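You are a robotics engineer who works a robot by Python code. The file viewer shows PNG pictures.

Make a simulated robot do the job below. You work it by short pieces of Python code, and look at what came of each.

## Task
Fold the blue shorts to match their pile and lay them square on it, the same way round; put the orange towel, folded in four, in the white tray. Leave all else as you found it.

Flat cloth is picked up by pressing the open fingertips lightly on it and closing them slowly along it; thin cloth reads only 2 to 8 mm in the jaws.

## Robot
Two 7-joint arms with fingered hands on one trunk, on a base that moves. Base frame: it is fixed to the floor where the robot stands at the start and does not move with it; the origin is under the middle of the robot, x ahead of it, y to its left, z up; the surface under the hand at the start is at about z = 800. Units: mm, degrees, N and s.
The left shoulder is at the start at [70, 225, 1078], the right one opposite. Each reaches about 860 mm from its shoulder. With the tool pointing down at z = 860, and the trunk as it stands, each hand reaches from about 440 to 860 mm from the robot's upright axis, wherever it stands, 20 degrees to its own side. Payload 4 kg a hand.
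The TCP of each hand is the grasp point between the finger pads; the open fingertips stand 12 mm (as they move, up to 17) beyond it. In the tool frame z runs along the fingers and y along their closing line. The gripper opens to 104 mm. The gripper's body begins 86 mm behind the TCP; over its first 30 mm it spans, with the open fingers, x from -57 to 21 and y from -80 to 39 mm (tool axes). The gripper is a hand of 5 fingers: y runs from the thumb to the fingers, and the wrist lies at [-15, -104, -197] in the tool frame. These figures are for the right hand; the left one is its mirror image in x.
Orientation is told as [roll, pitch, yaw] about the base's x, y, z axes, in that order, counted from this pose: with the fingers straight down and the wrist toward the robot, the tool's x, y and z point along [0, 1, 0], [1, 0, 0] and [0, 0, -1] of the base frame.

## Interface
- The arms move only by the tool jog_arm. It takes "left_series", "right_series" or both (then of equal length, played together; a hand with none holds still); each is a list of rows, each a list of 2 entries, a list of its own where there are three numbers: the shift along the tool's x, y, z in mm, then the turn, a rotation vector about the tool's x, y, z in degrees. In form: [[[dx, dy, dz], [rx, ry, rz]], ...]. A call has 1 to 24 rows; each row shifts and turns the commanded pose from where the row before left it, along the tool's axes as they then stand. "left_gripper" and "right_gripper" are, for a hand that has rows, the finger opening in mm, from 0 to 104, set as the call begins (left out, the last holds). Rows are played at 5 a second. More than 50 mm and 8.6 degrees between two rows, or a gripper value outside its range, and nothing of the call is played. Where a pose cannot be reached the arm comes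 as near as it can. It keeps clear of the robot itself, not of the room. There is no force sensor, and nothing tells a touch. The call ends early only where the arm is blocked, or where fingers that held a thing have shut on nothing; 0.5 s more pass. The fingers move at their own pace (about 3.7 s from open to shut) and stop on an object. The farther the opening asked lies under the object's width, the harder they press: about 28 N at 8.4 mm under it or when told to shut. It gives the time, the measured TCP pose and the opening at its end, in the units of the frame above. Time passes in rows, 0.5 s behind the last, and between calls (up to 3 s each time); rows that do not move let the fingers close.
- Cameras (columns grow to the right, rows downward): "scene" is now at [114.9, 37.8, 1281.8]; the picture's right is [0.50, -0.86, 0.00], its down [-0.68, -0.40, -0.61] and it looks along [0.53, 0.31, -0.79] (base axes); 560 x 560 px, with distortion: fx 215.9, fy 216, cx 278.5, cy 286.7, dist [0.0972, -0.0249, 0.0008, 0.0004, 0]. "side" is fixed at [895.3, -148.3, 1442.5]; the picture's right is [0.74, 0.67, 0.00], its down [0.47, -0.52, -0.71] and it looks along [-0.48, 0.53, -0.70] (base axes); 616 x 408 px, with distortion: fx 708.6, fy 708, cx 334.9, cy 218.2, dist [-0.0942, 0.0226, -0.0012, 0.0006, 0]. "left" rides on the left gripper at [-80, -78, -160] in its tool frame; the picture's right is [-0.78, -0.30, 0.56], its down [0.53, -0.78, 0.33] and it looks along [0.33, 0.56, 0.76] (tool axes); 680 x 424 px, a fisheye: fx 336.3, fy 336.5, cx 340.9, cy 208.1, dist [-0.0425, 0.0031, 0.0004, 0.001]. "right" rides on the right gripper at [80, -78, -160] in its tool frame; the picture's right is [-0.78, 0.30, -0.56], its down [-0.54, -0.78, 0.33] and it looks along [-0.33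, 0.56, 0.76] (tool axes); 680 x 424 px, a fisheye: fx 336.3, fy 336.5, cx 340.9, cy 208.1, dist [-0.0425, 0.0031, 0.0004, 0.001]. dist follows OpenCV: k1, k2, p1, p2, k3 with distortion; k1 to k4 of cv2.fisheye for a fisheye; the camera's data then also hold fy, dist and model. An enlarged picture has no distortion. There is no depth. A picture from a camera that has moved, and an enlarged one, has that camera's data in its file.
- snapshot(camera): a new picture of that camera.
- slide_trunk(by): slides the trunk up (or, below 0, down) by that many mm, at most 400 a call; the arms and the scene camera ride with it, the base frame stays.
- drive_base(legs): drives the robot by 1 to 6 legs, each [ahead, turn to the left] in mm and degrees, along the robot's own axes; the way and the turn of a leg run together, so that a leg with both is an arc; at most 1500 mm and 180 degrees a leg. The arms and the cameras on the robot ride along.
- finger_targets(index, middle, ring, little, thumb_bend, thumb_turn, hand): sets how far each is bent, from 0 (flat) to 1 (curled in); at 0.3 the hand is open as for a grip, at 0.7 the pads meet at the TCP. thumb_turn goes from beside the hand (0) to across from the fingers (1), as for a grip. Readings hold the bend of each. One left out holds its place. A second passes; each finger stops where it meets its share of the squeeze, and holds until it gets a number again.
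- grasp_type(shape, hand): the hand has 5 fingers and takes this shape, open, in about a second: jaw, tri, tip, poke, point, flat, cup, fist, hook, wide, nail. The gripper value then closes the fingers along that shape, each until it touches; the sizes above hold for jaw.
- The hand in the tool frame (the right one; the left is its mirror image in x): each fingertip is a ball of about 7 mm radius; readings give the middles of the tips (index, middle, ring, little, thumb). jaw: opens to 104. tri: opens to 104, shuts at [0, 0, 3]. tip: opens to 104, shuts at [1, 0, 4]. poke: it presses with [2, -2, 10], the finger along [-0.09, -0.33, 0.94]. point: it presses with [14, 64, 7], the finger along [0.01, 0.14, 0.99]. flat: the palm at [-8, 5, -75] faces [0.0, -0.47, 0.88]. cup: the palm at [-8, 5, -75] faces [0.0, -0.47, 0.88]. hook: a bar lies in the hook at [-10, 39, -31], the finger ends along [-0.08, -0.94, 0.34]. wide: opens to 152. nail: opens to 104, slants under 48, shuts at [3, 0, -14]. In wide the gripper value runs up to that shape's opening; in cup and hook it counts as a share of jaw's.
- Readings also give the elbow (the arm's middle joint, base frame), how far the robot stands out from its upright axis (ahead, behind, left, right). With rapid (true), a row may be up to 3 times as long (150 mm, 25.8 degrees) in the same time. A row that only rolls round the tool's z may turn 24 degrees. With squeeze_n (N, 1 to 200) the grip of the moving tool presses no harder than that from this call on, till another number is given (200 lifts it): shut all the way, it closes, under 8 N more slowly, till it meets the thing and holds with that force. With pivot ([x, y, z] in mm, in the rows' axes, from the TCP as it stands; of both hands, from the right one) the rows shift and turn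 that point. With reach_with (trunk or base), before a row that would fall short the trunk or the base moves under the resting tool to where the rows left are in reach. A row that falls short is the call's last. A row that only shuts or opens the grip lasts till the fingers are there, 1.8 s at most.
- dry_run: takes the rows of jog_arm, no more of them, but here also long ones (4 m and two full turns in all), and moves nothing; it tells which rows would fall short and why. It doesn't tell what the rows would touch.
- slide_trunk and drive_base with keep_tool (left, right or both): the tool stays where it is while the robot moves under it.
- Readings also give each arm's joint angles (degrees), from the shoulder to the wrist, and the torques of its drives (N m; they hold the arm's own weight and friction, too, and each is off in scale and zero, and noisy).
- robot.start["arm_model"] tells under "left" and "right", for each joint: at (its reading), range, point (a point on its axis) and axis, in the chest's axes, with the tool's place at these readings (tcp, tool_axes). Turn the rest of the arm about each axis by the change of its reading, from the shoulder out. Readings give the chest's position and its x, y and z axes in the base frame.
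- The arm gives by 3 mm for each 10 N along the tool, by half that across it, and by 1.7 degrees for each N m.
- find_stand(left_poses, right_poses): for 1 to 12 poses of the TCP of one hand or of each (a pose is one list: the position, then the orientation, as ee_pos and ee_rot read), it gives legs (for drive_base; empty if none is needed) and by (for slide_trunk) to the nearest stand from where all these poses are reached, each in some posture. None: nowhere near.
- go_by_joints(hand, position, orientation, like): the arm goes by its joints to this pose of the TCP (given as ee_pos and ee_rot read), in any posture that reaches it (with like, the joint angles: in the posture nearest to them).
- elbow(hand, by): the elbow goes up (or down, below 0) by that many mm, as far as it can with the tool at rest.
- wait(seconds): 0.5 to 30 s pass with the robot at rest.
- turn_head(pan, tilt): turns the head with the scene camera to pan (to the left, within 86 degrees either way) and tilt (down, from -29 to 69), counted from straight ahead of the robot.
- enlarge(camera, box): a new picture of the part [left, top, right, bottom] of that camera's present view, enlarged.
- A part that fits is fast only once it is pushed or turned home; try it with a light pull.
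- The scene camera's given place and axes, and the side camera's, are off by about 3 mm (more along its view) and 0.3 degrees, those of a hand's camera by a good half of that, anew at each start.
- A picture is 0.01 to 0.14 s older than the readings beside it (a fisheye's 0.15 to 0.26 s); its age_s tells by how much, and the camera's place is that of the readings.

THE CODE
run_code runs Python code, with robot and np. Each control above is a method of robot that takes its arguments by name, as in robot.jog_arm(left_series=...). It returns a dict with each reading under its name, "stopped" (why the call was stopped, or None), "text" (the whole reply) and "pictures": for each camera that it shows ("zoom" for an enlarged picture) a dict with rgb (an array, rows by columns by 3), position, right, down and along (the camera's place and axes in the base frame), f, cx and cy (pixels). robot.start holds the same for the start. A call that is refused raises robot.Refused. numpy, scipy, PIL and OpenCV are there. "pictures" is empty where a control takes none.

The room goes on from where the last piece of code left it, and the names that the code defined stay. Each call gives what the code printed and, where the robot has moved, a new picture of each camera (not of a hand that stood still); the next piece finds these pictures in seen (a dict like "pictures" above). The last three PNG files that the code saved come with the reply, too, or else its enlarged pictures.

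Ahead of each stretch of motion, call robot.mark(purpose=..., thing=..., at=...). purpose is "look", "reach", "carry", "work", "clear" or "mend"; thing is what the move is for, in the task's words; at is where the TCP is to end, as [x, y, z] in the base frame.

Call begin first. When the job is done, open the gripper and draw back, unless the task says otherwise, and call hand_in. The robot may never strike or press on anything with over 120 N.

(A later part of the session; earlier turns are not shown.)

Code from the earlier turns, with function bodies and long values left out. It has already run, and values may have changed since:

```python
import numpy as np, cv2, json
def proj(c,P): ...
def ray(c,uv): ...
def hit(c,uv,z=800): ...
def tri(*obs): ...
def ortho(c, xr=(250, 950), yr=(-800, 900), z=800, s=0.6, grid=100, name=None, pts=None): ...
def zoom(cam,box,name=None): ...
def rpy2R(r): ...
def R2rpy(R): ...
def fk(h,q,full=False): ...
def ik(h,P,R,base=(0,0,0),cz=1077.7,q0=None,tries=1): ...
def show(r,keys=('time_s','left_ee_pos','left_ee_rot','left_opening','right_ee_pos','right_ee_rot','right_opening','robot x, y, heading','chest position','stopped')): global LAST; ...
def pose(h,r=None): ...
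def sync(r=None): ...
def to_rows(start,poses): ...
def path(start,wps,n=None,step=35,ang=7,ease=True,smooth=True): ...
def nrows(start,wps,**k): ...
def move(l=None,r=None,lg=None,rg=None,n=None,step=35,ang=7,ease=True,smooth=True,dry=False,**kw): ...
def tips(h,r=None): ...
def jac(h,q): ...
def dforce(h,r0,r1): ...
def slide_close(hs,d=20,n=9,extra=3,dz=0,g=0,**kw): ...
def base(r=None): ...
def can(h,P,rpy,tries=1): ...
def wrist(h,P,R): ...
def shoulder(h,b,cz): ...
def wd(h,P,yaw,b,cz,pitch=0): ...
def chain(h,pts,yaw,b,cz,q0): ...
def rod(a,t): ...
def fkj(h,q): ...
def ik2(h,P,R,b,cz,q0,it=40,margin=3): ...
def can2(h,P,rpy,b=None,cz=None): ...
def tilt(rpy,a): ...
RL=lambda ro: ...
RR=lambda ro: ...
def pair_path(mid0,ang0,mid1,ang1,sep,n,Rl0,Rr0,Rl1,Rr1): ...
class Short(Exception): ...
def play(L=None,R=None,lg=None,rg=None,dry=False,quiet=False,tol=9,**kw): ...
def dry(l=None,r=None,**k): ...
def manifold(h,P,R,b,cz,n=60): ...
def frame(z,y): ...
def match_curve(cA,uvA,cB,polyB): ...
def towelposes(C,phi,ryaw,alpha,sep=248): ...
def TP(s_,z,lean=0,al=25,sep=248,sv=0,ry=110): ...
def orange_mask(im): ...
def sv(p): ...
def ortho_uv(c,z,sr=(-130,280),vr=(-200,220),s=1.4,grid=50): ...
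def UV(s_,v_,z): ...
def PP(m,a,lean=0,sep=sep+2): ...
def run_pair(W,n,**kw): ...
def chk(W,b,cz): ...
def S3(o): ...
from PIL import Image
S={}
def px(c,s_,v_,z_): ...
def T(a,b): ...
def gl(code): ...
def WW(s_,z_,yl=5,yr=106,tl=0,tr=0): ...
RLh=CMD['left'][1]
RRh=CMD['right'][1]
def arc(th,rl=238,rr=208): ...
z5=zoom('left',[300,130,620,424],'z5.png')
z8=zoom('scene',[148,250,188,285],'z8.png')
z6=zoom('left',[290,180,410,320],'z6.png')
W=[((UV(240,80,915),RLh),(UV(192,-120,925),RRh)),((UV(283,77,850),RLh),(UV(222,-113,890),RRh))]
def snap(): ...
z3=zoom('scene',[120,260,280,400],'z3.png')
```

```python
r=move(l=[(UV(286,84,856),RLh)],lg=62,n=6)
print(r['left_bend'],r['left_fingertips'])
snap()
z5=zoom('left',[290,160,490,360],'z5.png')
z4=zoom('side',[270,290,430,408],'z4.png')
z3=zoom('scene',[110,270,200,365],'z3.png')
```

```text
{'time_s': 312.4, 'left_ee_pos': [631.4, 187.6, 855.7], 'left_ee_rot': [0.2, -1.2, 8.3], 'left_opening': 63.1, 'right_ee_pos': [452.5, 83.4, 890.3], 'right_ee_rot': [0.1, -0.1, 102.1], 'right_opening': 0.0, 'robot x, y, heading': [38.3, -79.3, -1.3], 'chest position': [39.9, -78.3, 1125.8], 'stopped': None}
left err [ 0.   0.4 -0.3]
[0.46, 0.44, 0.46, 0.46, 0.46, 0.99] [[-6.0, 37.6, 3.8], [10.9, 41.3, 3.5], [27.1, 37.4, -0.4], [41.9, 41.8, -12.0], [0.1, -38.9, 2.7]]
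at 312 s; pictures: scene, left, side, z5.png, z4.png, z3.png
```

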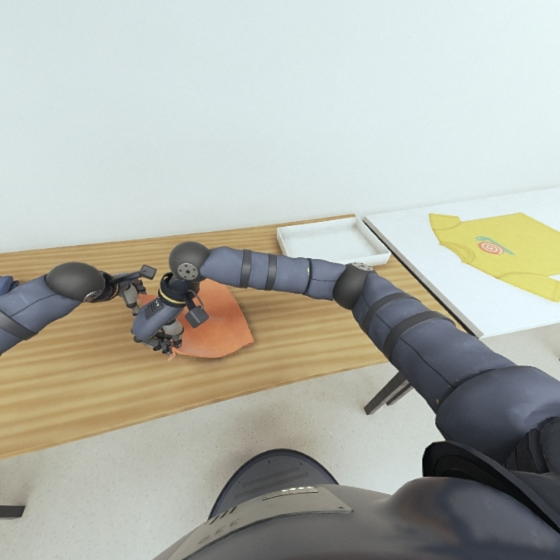

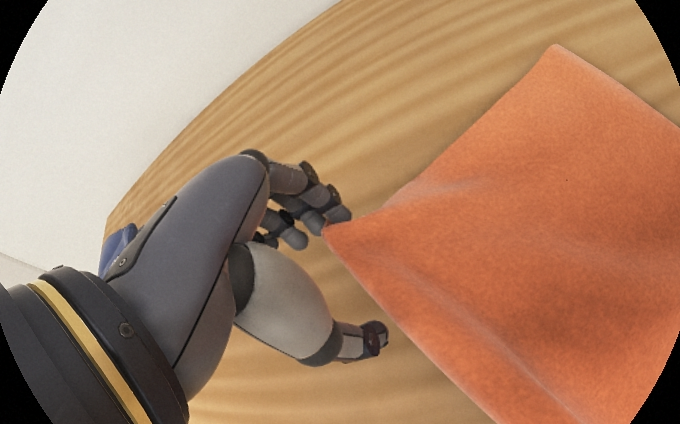

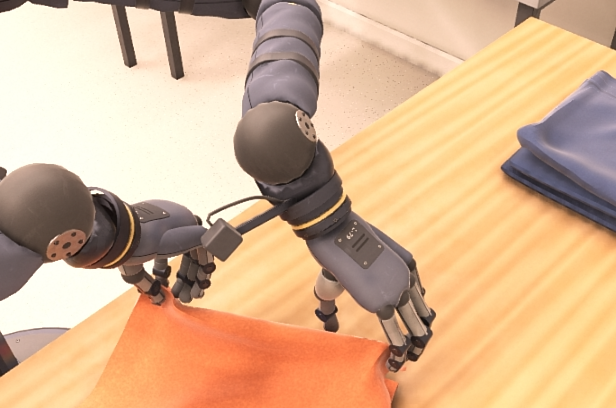

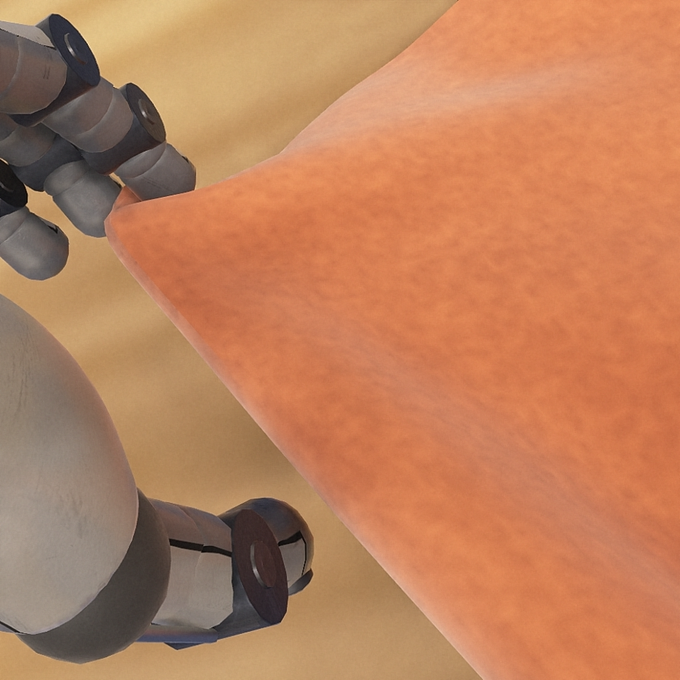

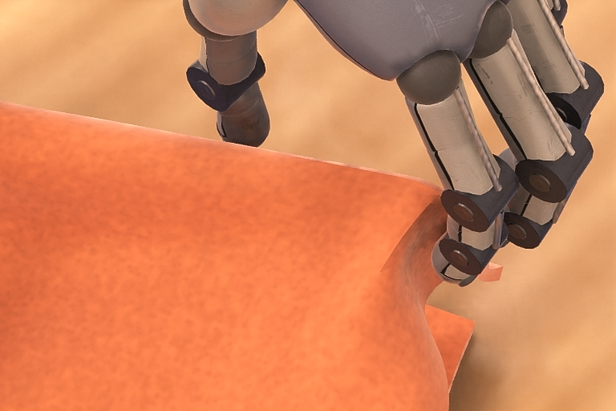

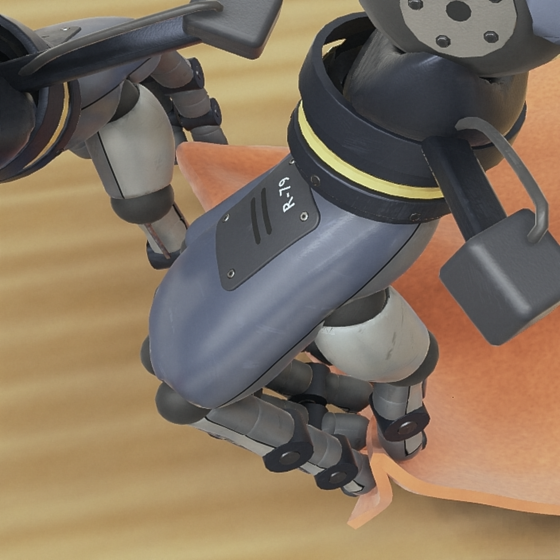

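```python
z6=zoom('left',[300,185,380,265],'z6.png')
z8=zoom('scene',[125,275,165,310],'z8.png')
z9=zoom('side',[365,335,425,400],'z9.png')
print('bottom far corner',sv(hit(z4,(473,320),804)),sv(hit(z4,(450,390),804)),sv(hit(z4,(427,305),804)))
print([ (sv(t),round(t[2],1)) for t in tips('left')])
P,e=tri((z3,(180,148)),(z5,(108,222)))[:2];print('ridge end',sv(P),P[2],e)
```

```text
bottom far corner (285.5, 126.1) (260.7, 130.9) (283.2, 111.6)
[((277.9, 121.3), np.float64(852.7)), ((294.6, 126.1), np.float64(853.1)), ((311.0, 123.2), np.float64(857.0)), ((325.4, 128.3), np.float64(868.7)), ((288.9, 45.4), np.float64(852.2))]
ridge end (285.6, 109.4) 865.3 [1.9, 1.9]
at 312 s; pictures: z6.png, z8.png, z9.png
```

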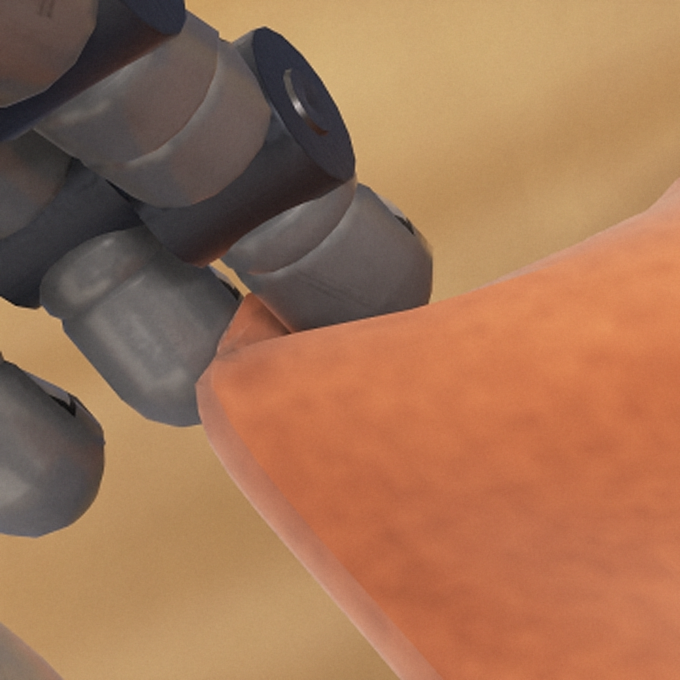

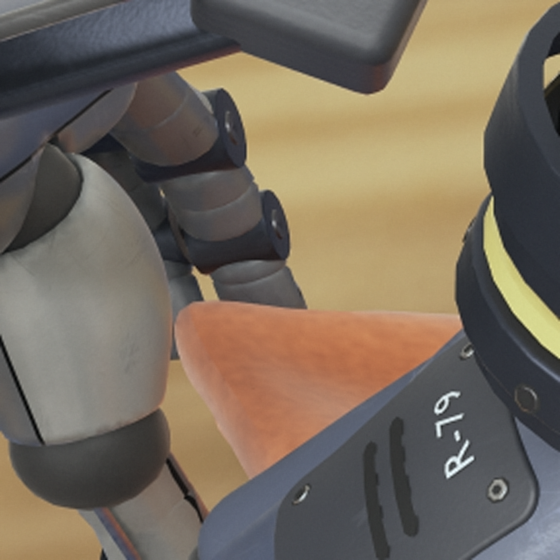

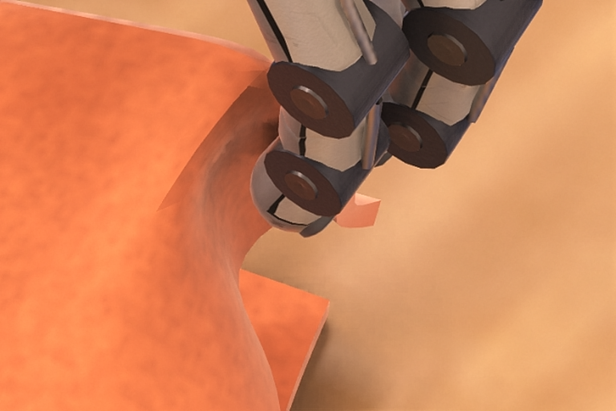

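```python
def GG(s_,z_,dz=34,ds=0,vl=122,vr=-120,Rl=None,Rr=None):
    return ((UV(s_+ds,vl,z_+dz),RLh if Rl is None else Rl),(UV(s_,vr,z_),RRh if Rr is None else Rr))
b_,cz_=base()
W=[GG(190,960,10,40),GG(170,1060)]
print(chk(W,b_,cz_))
W=[GG(170,1100),GG(170,1170),GG(170,1245),GG(100,1150),GG(20,1060),GG(-50,985),GG(20,985,30,15),GG(110,915,18,28),GG(200,822,0,34)]
for dzc in (0,100,150,180,220): print(dzc,chk(W,b_,cz_+dzc))
```

```text
[(0, 0, 96, 94), (0, 0, 84, 92)]
0 [(0, 0, 80, 88), (0, 0, 70, 80), (0, 0, 54, 67), (0, 0, 64, 87), (0, 0, 63, 98), (0, 0, 52, 101), (0, 0, 72, 102), (0, 0, 88, 100), (0, 0, 93, 90)]
100 [(0, 0, 89, 95), (0, 0, 83, 91), (0, 0, 74, 83), (0, 0, 77, 97), (0, 0, 70, 103), (0, 0, 55, 101), (0, 0, 74, 102), (0, 0, 86, 97), (0, 0, 84, 82)]
150 [(0, 0, 91, 96), (0, 0, 87, 94), (0, 0, 80, 89), (0, 0, 81, 100), (0, 0, 71, 103), (0, 0, 54, 99), (0, 0, 73, 100), (0, 0, 82, 93), (0, 0, 77, 75)]
180 [(0, 0, 91, 96), (0, 0, 89, 95), (0, 0, 84, 91), (0, 0, 82, 100), (0, 0, 71, 102), (0, 0, 52, 97), (0, 0, 71, 99), (0, 0, 79, 90), (0, 0, 72, 70)]
220 [(0, 0, 92, 96), (0, 0, 91, 96), (0, 0, 87, 94), (0, 0, 84, 101), (0, 0, 70, 101), (0, 0, 48, 94), (0, 0, 68, 95), (0, 0, 75, 85), (0, 0, 64, 62)]
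at 312 s; pictures: none, as the robot has not moved
```

```python
r=slide_close(['left'],d=29,n=10,extra=2)
print(r['left_bend'],r['left_fingertips'])
print([ (sv(t),round(t[2],1)) for t in tips('left')])
z6=zoom('left',[300,205,410,315],'z6.png')
z9=zoom('side',[345,325,435,408],'z9.png')
```

```text
{'time_s': 315.4, 'left_ee_pos': [660.0, 191.6, 855.7], 'left_ee_rot': [0.2, -1.2, 8.3], 'left_opening': 0.0, 'right_ee_pos': [452.9, 83.5, 890.3], 'right_ee_rot': [0.0, -0.1, 102.1], 'right_opening': 0.0, 'robot x, y, heading': [38.3, -79.3, -1.4], 'chest position': [39.9, -78.3, 1125.8], 'stopped': None}
left err [-0.1  0.3 -0.3]
[0.7, 0.72, 0.72, 0.72, 0.7, 1.0] [[-6.7, 2.8, 4.0], [9.0, -1.9, 4.8], [27.1, -0.4, -0.6], [42.4, 1.8, -12.5], [-1.2, -10.6, 3.8]]
[((277.5, 115.3), np.float64(851.7)), ((293.5, 111.7), np.float64(850.9)), ((311.4, 114.3), np.float64(856.4)), ((326.4, 117.2), np.float64(868.4)), ((283.8, 102.4), np.float64(851.7))]
at 315 s; pictures: scene, left, side, z6.png, z9.png
```

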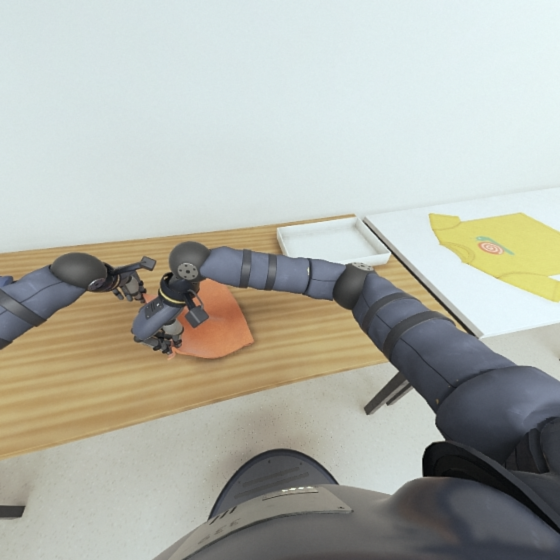

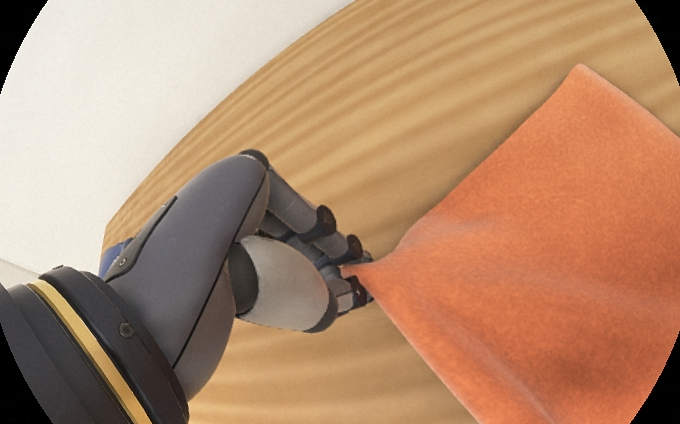

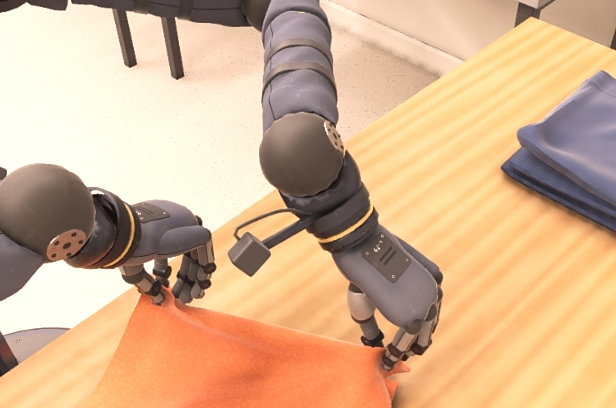

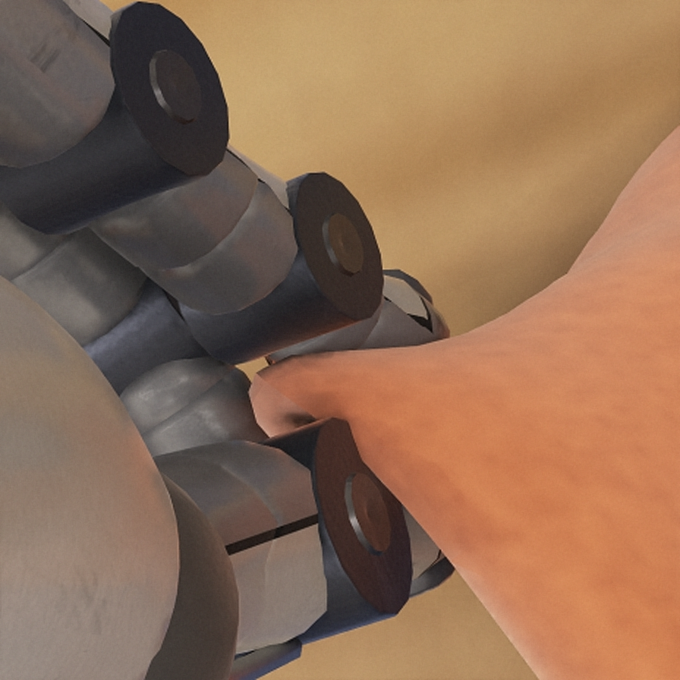

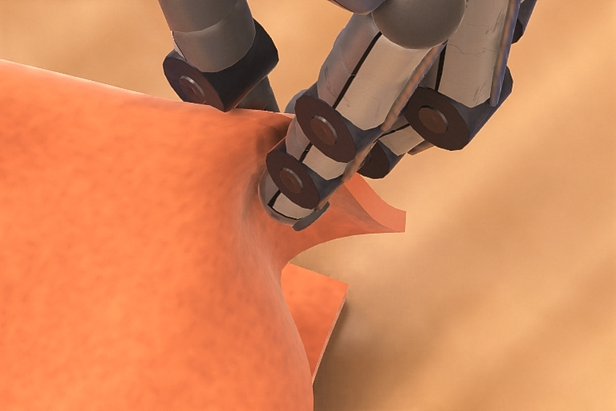

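```python
robot.mark(purpose='mend',thing='orange towel',at=UV(180,-119,1245).tolist())
def GG(s_,z_,dz=34,ds=0,vl=115,vr=-119,Rl=None,Rr=None):
    return ((UV(s_+ds,vl,z_+dz),RLh if Rl is None else Rl),(UV(s_,vr,z_),RRh if Rr is None else Rr))
W=[GG(195,960,0,40,vl=113,vr=-116),GG(170,1070,28,10),GG(180,1245)]
r=run_pair(W,18)
print(r['left_joint angles'],r['right_joint angles'])
```

```text
{'time_s': 319.6, 'left_ee_pos': [683.4, 89.4, 1278.4], 'left_ee_rot': [0.3, -1.1, 8.1], 'left_opening': 0.0, 'right_ee_pos': [455.6, 42.1, 1246.3], 'right_ee_rot': [0.0, 0.0, 102.1], 'right_opening': 0.0, 'robot x, y, heading': [38.3, -79.3, -1.4], 'chest position': [40.3, -78.4, 1125.4], 'stopped': None}
left err [-0.3 -0.6 -0.6]
right err [0.8 0.7 1.3]
[113.7, 19.9, -60.4, 57.9, 59.9, -106.0, 37.5] [110.6, -1.3, -56.2, 66.0, 113.9, -93.7, -21.0]
at 320 s; pictures: scene, right, left, side
```

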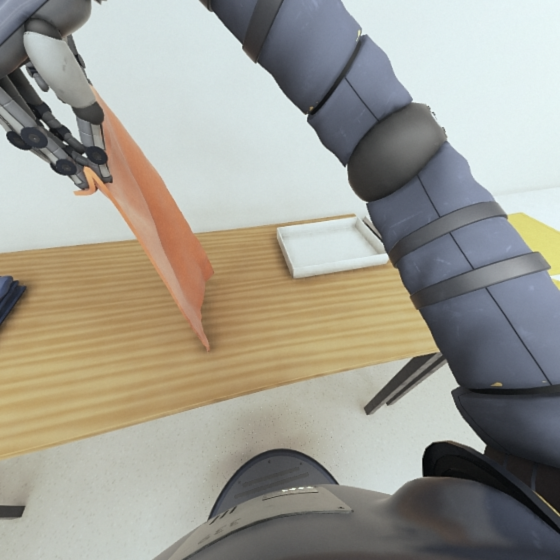

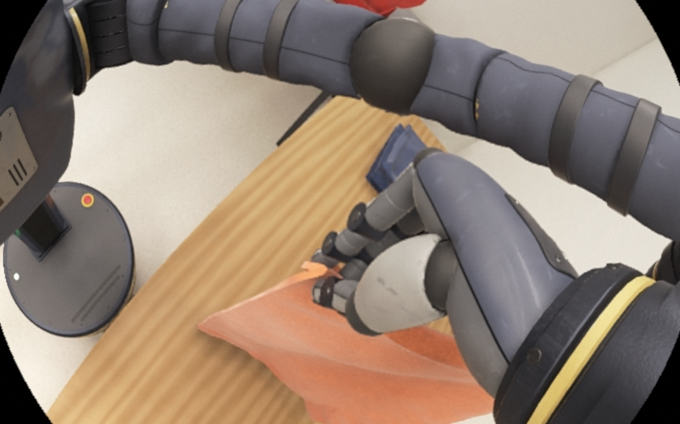

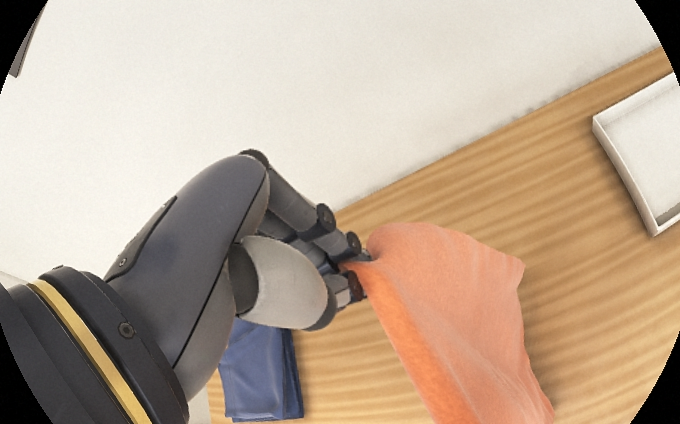

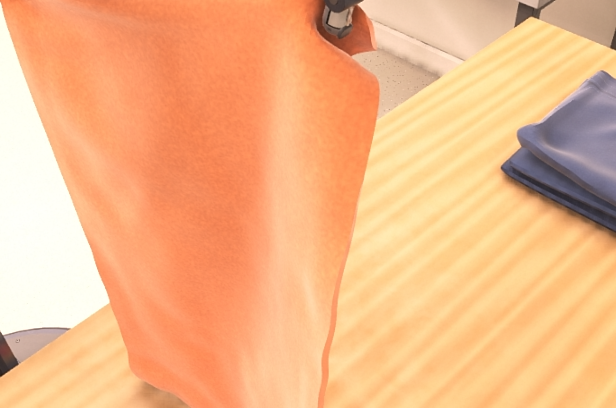

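```python
snap()
z3=zoom('scene',[150,240,260,365],'z3.png')
z7=zoom('right',[180,280,340,424],'z7.png')
z5=zoom('left',[440,220,620,424],'z5.png')
for a_ in [(('scene',(208,351)),('right',(198,326))),(('scene',(208,351)),('side',(130,368))),(('scene',(213,272)),('left',(523,265)))]:
    P,e=tri(*[(S[c_],q) for c_,q in a_])[:2];print(sv(P),P[2],e)
```

```text
(156.7, -108.1) 804.6 [1.1, 1.1]
(152.1, -118.1) 820.0 [2.0, 2.0]
(75.6, 154.9) 830.7 [1.3, 1.3]
at 323 s; pictures: z3.png, z7.png, z5.png
```

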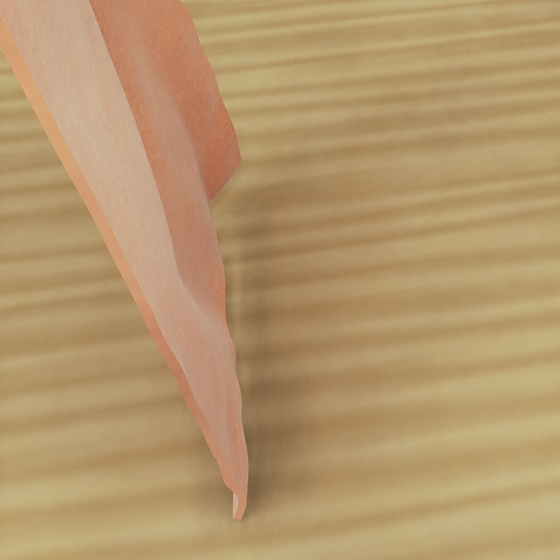

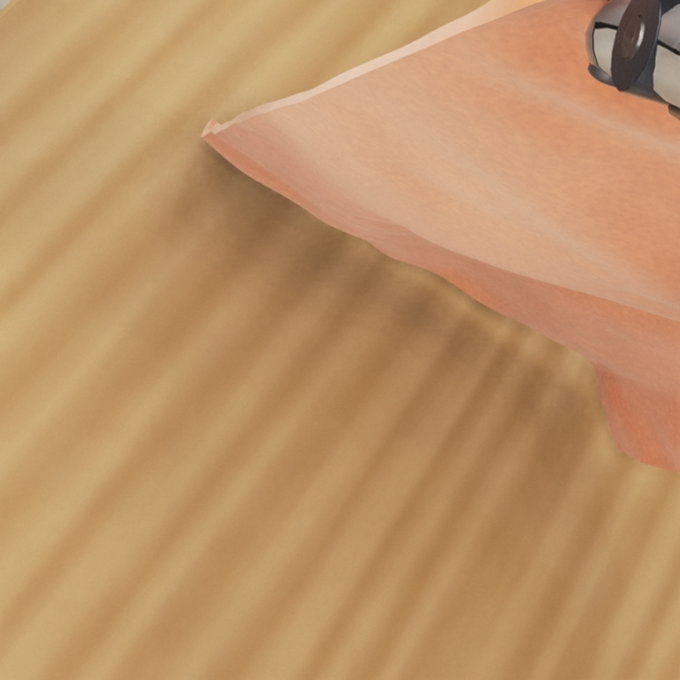

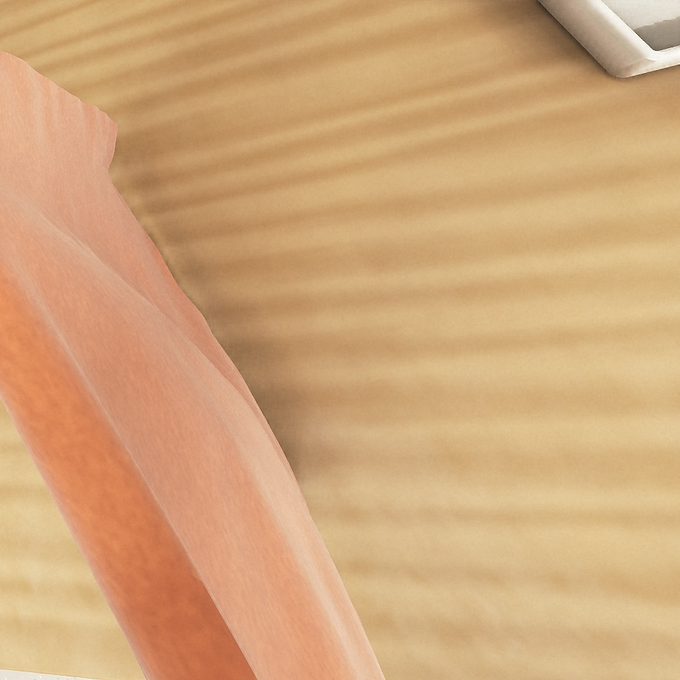

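```python
W=[GG(280,1262,dz=16)]
print(chk(W+[GG(200,1215,16),GG(80,1120,16),GG(-65,990,16)],b_,cz_))
r=run_pair(W,7)
r=robot.wait(seconds=1.0)
snap()
z3=zoom('scene',[110,230,240,370],'z3.png')
```

```text
[(0, 0, 64, 46), (0, 0, 70, 70), (0, 0, 70, 91), (0, 0, 51, 100)]
{'time_s': 326.8, 'left_ee_pos': [662.0, 187.8, 1277.9], 'left_ee_rot': [0.1, -1.2, 8.3], 'left_opening': 0.0, 'right_ee_pos': [434.9, 140.8, 1262.1], 'right_ee_rot': [0.1, 0.2, 101.7], 'right_opening': 0.0, 'robot x, y, heading': [38.3, -79.3, -1.3], 'chest position': [39.8, -77.9, 1125.3], 'stopped': None}
left err [-0.9 -0.  -0.1]
right err [0.8 1.6 0.1]
at 328 s; pictures: scene, right, left, side, z3.png
```

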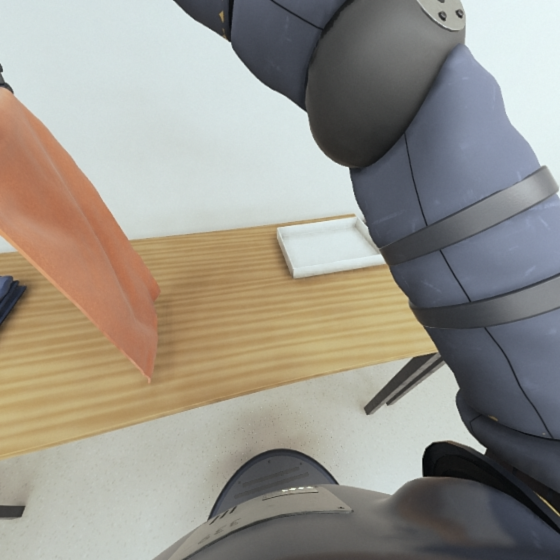

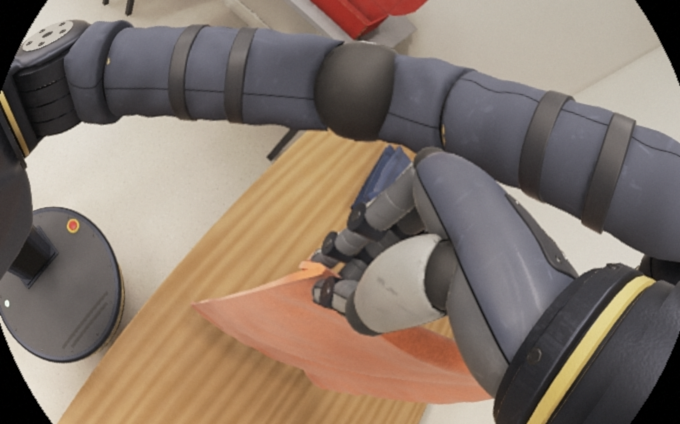

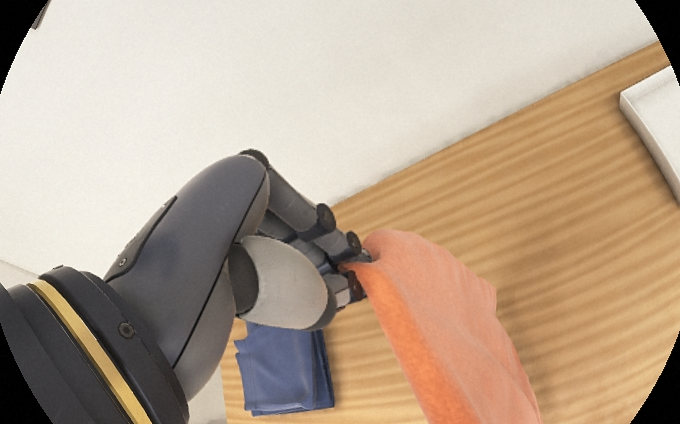

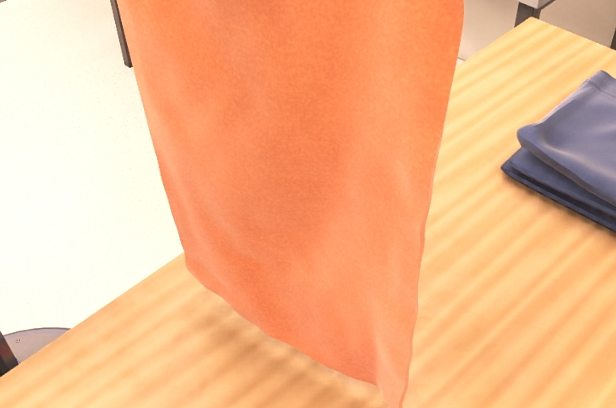

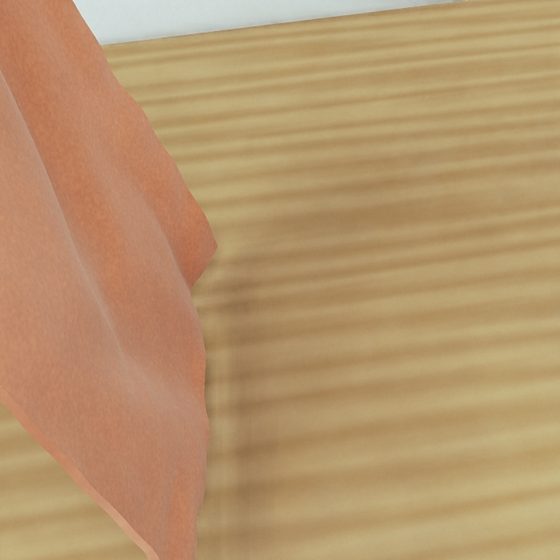

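```python
z3=zoom('scene',[110,270,200,395],'z3.png')
z7=zoom('right',[175,270,355,424],'z7.png')
z4=zoom('side',[170,230,430,408],'z4.png')
for a_ in [(('scene',(149,383)),('right',(192,304))),(('scene',(149,383)),('side',(187,266))),(('scene',(160,290)),('left',(496,288))),(('scene',(156,302)),('side',(378,386))),(('right',(313,384)),('side',(378,386)))]:
    P,e=tri(*[(S[c_],q) for c_,q in a_])[:2];print(sv(P),P[2],e)
```

```text
(287.6, -134.4) 817.7 [0.0, 0.0]
(281.9, -144.6) 836.3 [0.7, 0.7]
(241.0, 152.2) 821.5 [0.4, 0.4]
(260.8, 113.0) 816.3 [2.9, 2.9]
(241.2, 124.0) 857.3 [0.7, 0.7]
at 330 s; pictures: z3.png, z7.png, z4.png
```

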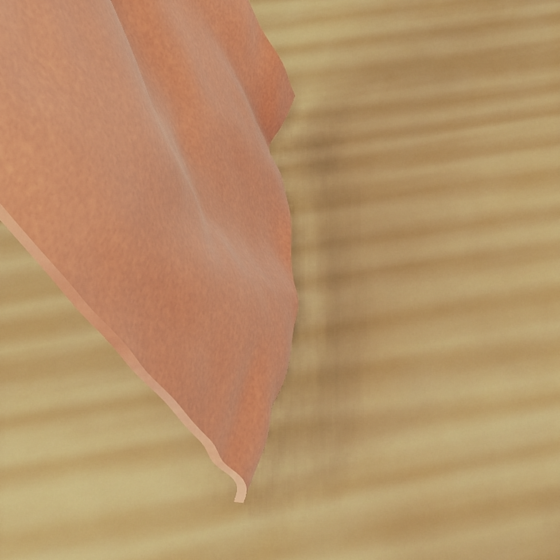

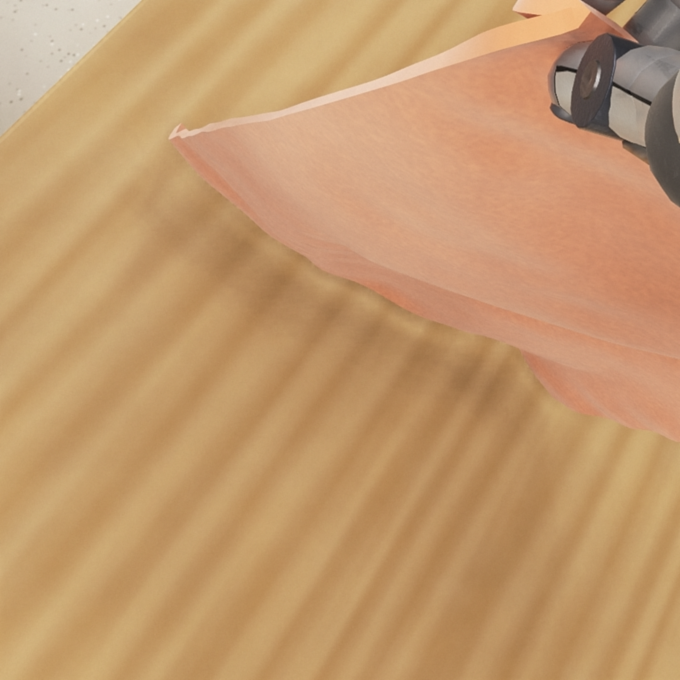

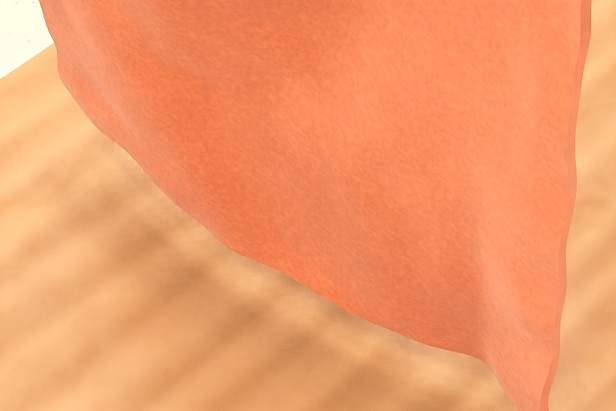

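```python
robot.mark(purpose='work',thing='orange towel',at=UV(-68,-119,980).tolist())
W=[GG(195,1212,18),GG(70,1105,20),GG(-68,980,22)]
r=run_pair(W,20)
snap()
Image.fromarray(np.hstack([ortho_uv(S['scene'],804,sr=(-120,300)),ortho_uv(S['side'],804,sr=(-120,300)),ortho_uv(S['right'],804,sr=(-120,300))])).save('o.png')
z3=zoom('scene',[160,215,330,385],'z3.png')
```

```text
{'time_s': 334.3, 'left_ee_pos': [735.7, -153.6, 1000.3], 'left_ee_rot': [0.3, -1.2, 8.1], 'left_opening': 0.0, 'right_ee_pos': [506.3, -202.4, 981.0], 'right_ee_rot': [-0.1, 0.0, 101.7], 'right_opening': 0.0, 'robot x, y, heading': [38.3, -79.3, -1.4], 'chest position': [40.0, -79.1, 1124.9], 'stopped': None}
left err [ 0.4 -1.  -1.7]
right err [-0.1 -1.2  1. ]
at 335 s; pictures: scene, right, left, side, o.png, z3.png
```

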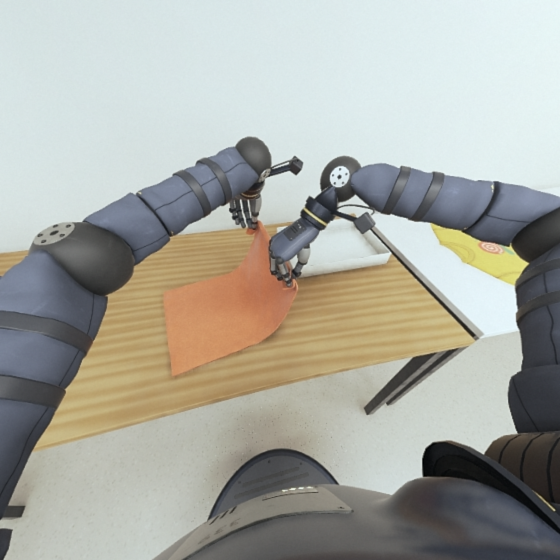

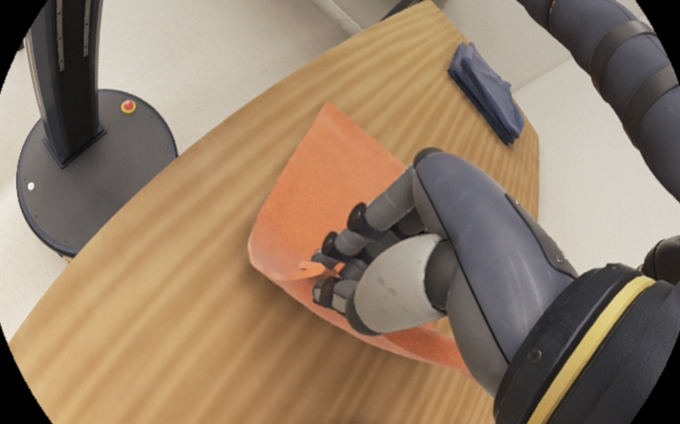

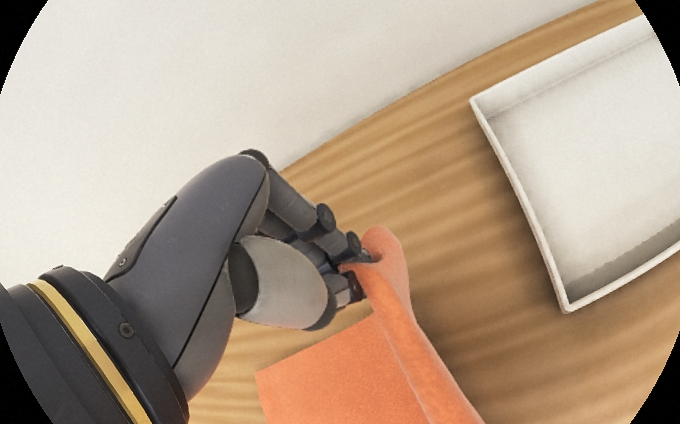

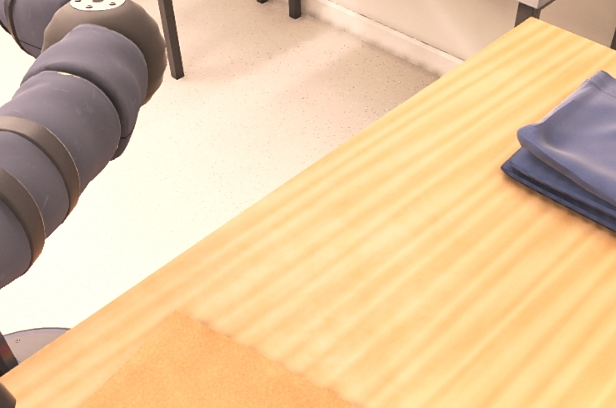

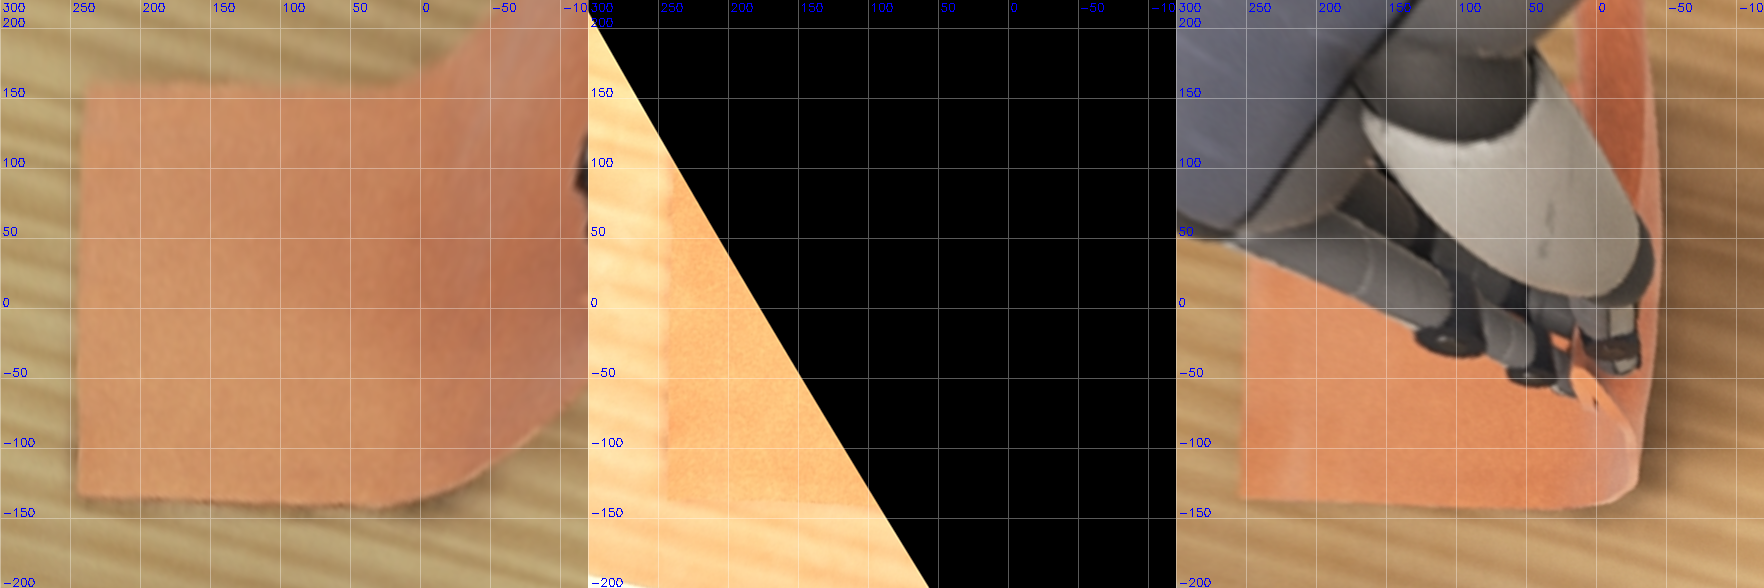

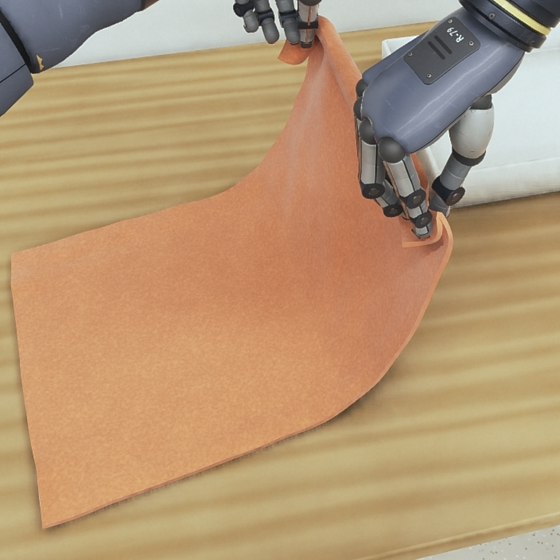

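```python
robot.mark(purpose='work',thing='orange towel',at=UV(190,-117,830).tolist())
W=[GG(-10,984,18,0),GG(40,960,15,3,vl=117),GG(110,905,10,12,vl=119,vr=-118),GG(160,860,6,20,vl=121,vr=-117),GG(183,837,4,25,vl=122,vr=-117)]
r=run_pair(W,18)
snap()
Image.fromarray(np.hstack([ortho_uv(S['scene'],806,sr=(-60,300)),ortho_uv(S['side'],806,sr=(-60,300)),ortho_uv(S['left'],806,sr=(-60,300))])).save('o.png')
z3=zoom('scene',[150,300,285,395],'z3.png')
z4=zoom('side',[280,320,420,408],'z4.png')
```

```text
{'time_s': 338.8, 'left_ee_pos': [684.0, 117.3, 839.2], 'left_ee_rot': [0.2, -1.1, 8.0], 'left_opening': 0.0, 'right_ee_pos': [457.0, 43.8, 837.2], 'right_ee_rot': [0.1, 0.1, 101.7], 'right_opening': 0.0, 'robot x, y, heading': [38.3, -79.3, -1.3], 'chest position': [40.0, -78.4, 1124.9], 'stopped': None}
left err [-0.8 -1.5 -1.8]
right err [ 0.8 -0.9  0.2]
at 339 s; pictures: scene, right, left, side, o.png, z3.png, z4.png
```

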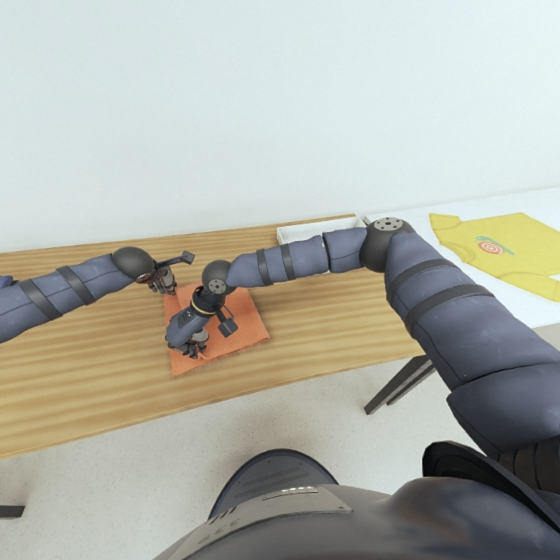

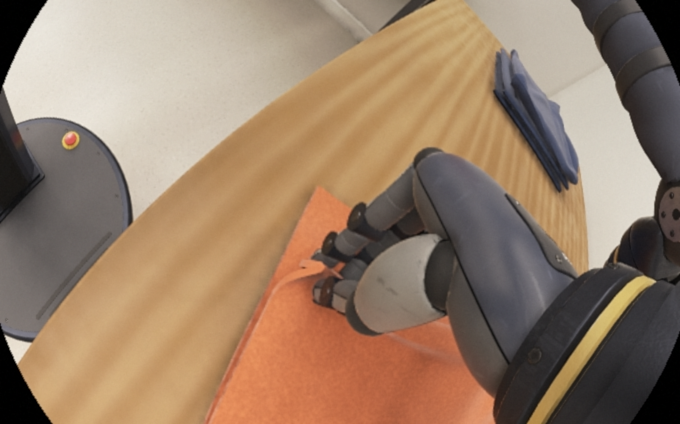

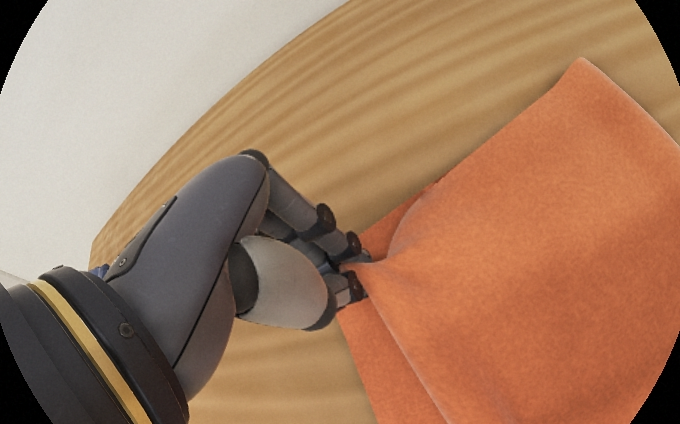

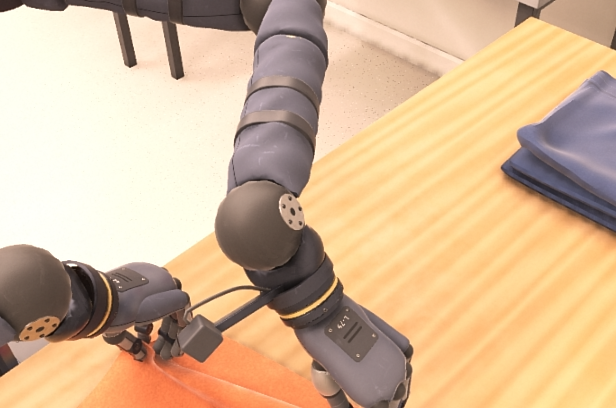

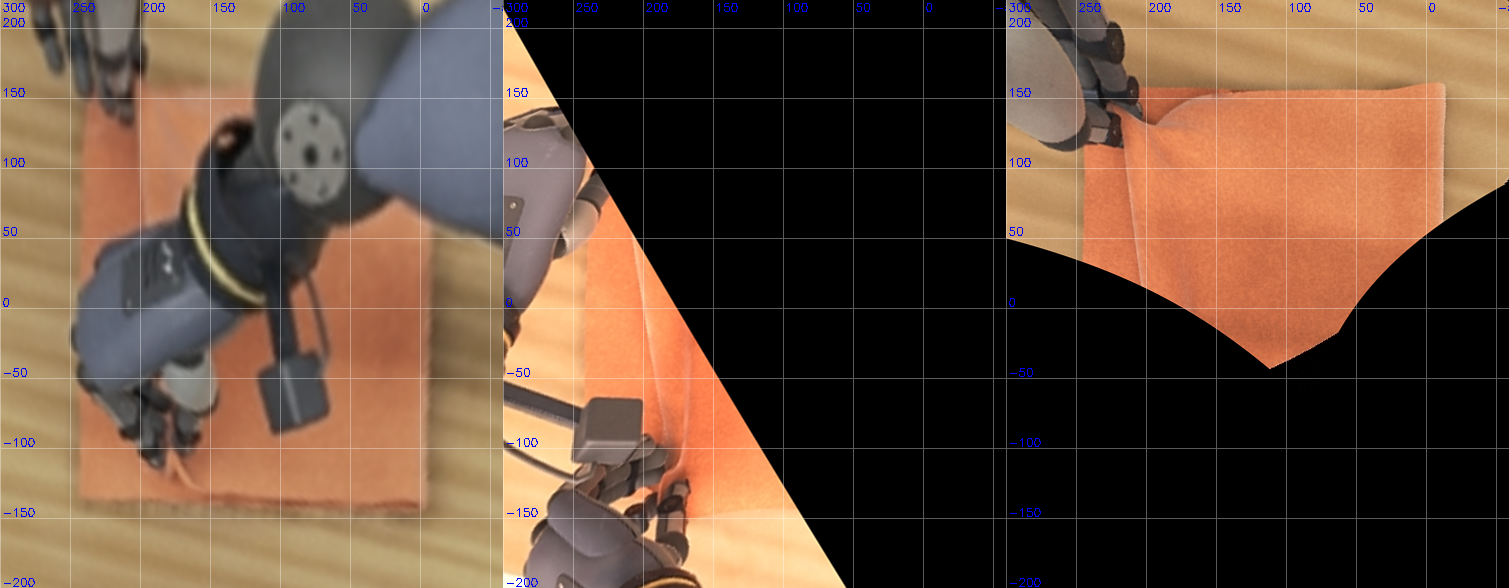

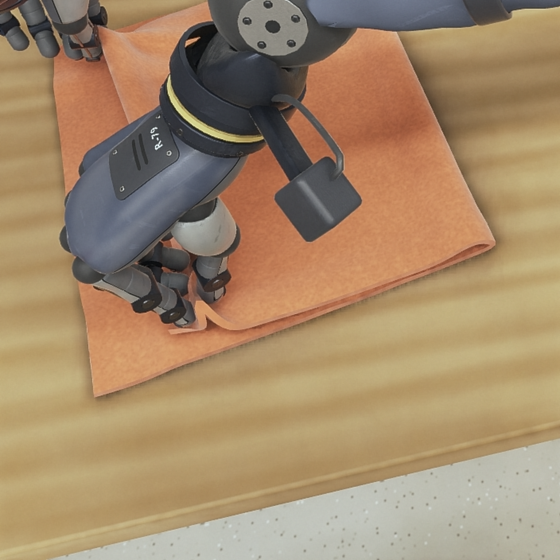

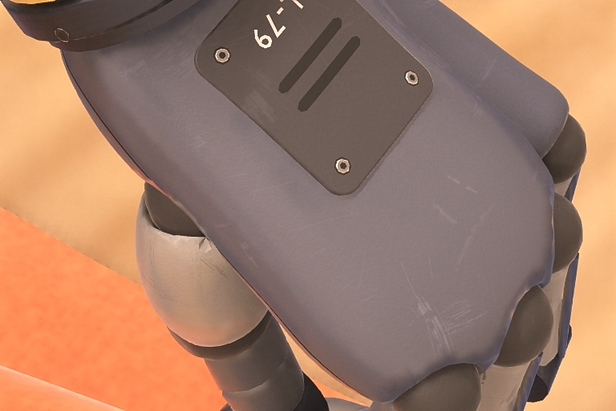

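```python
z3=zoom('scene',[168,340,218,382],'z3.png')
z7=zoom('right',[235,175,365,335],'z7.png')
z5=zoom('left',[320,170,470,340],'z5.png')
```

```text
at 339 s; pictures: z3.png, z7.png, z5.png
```

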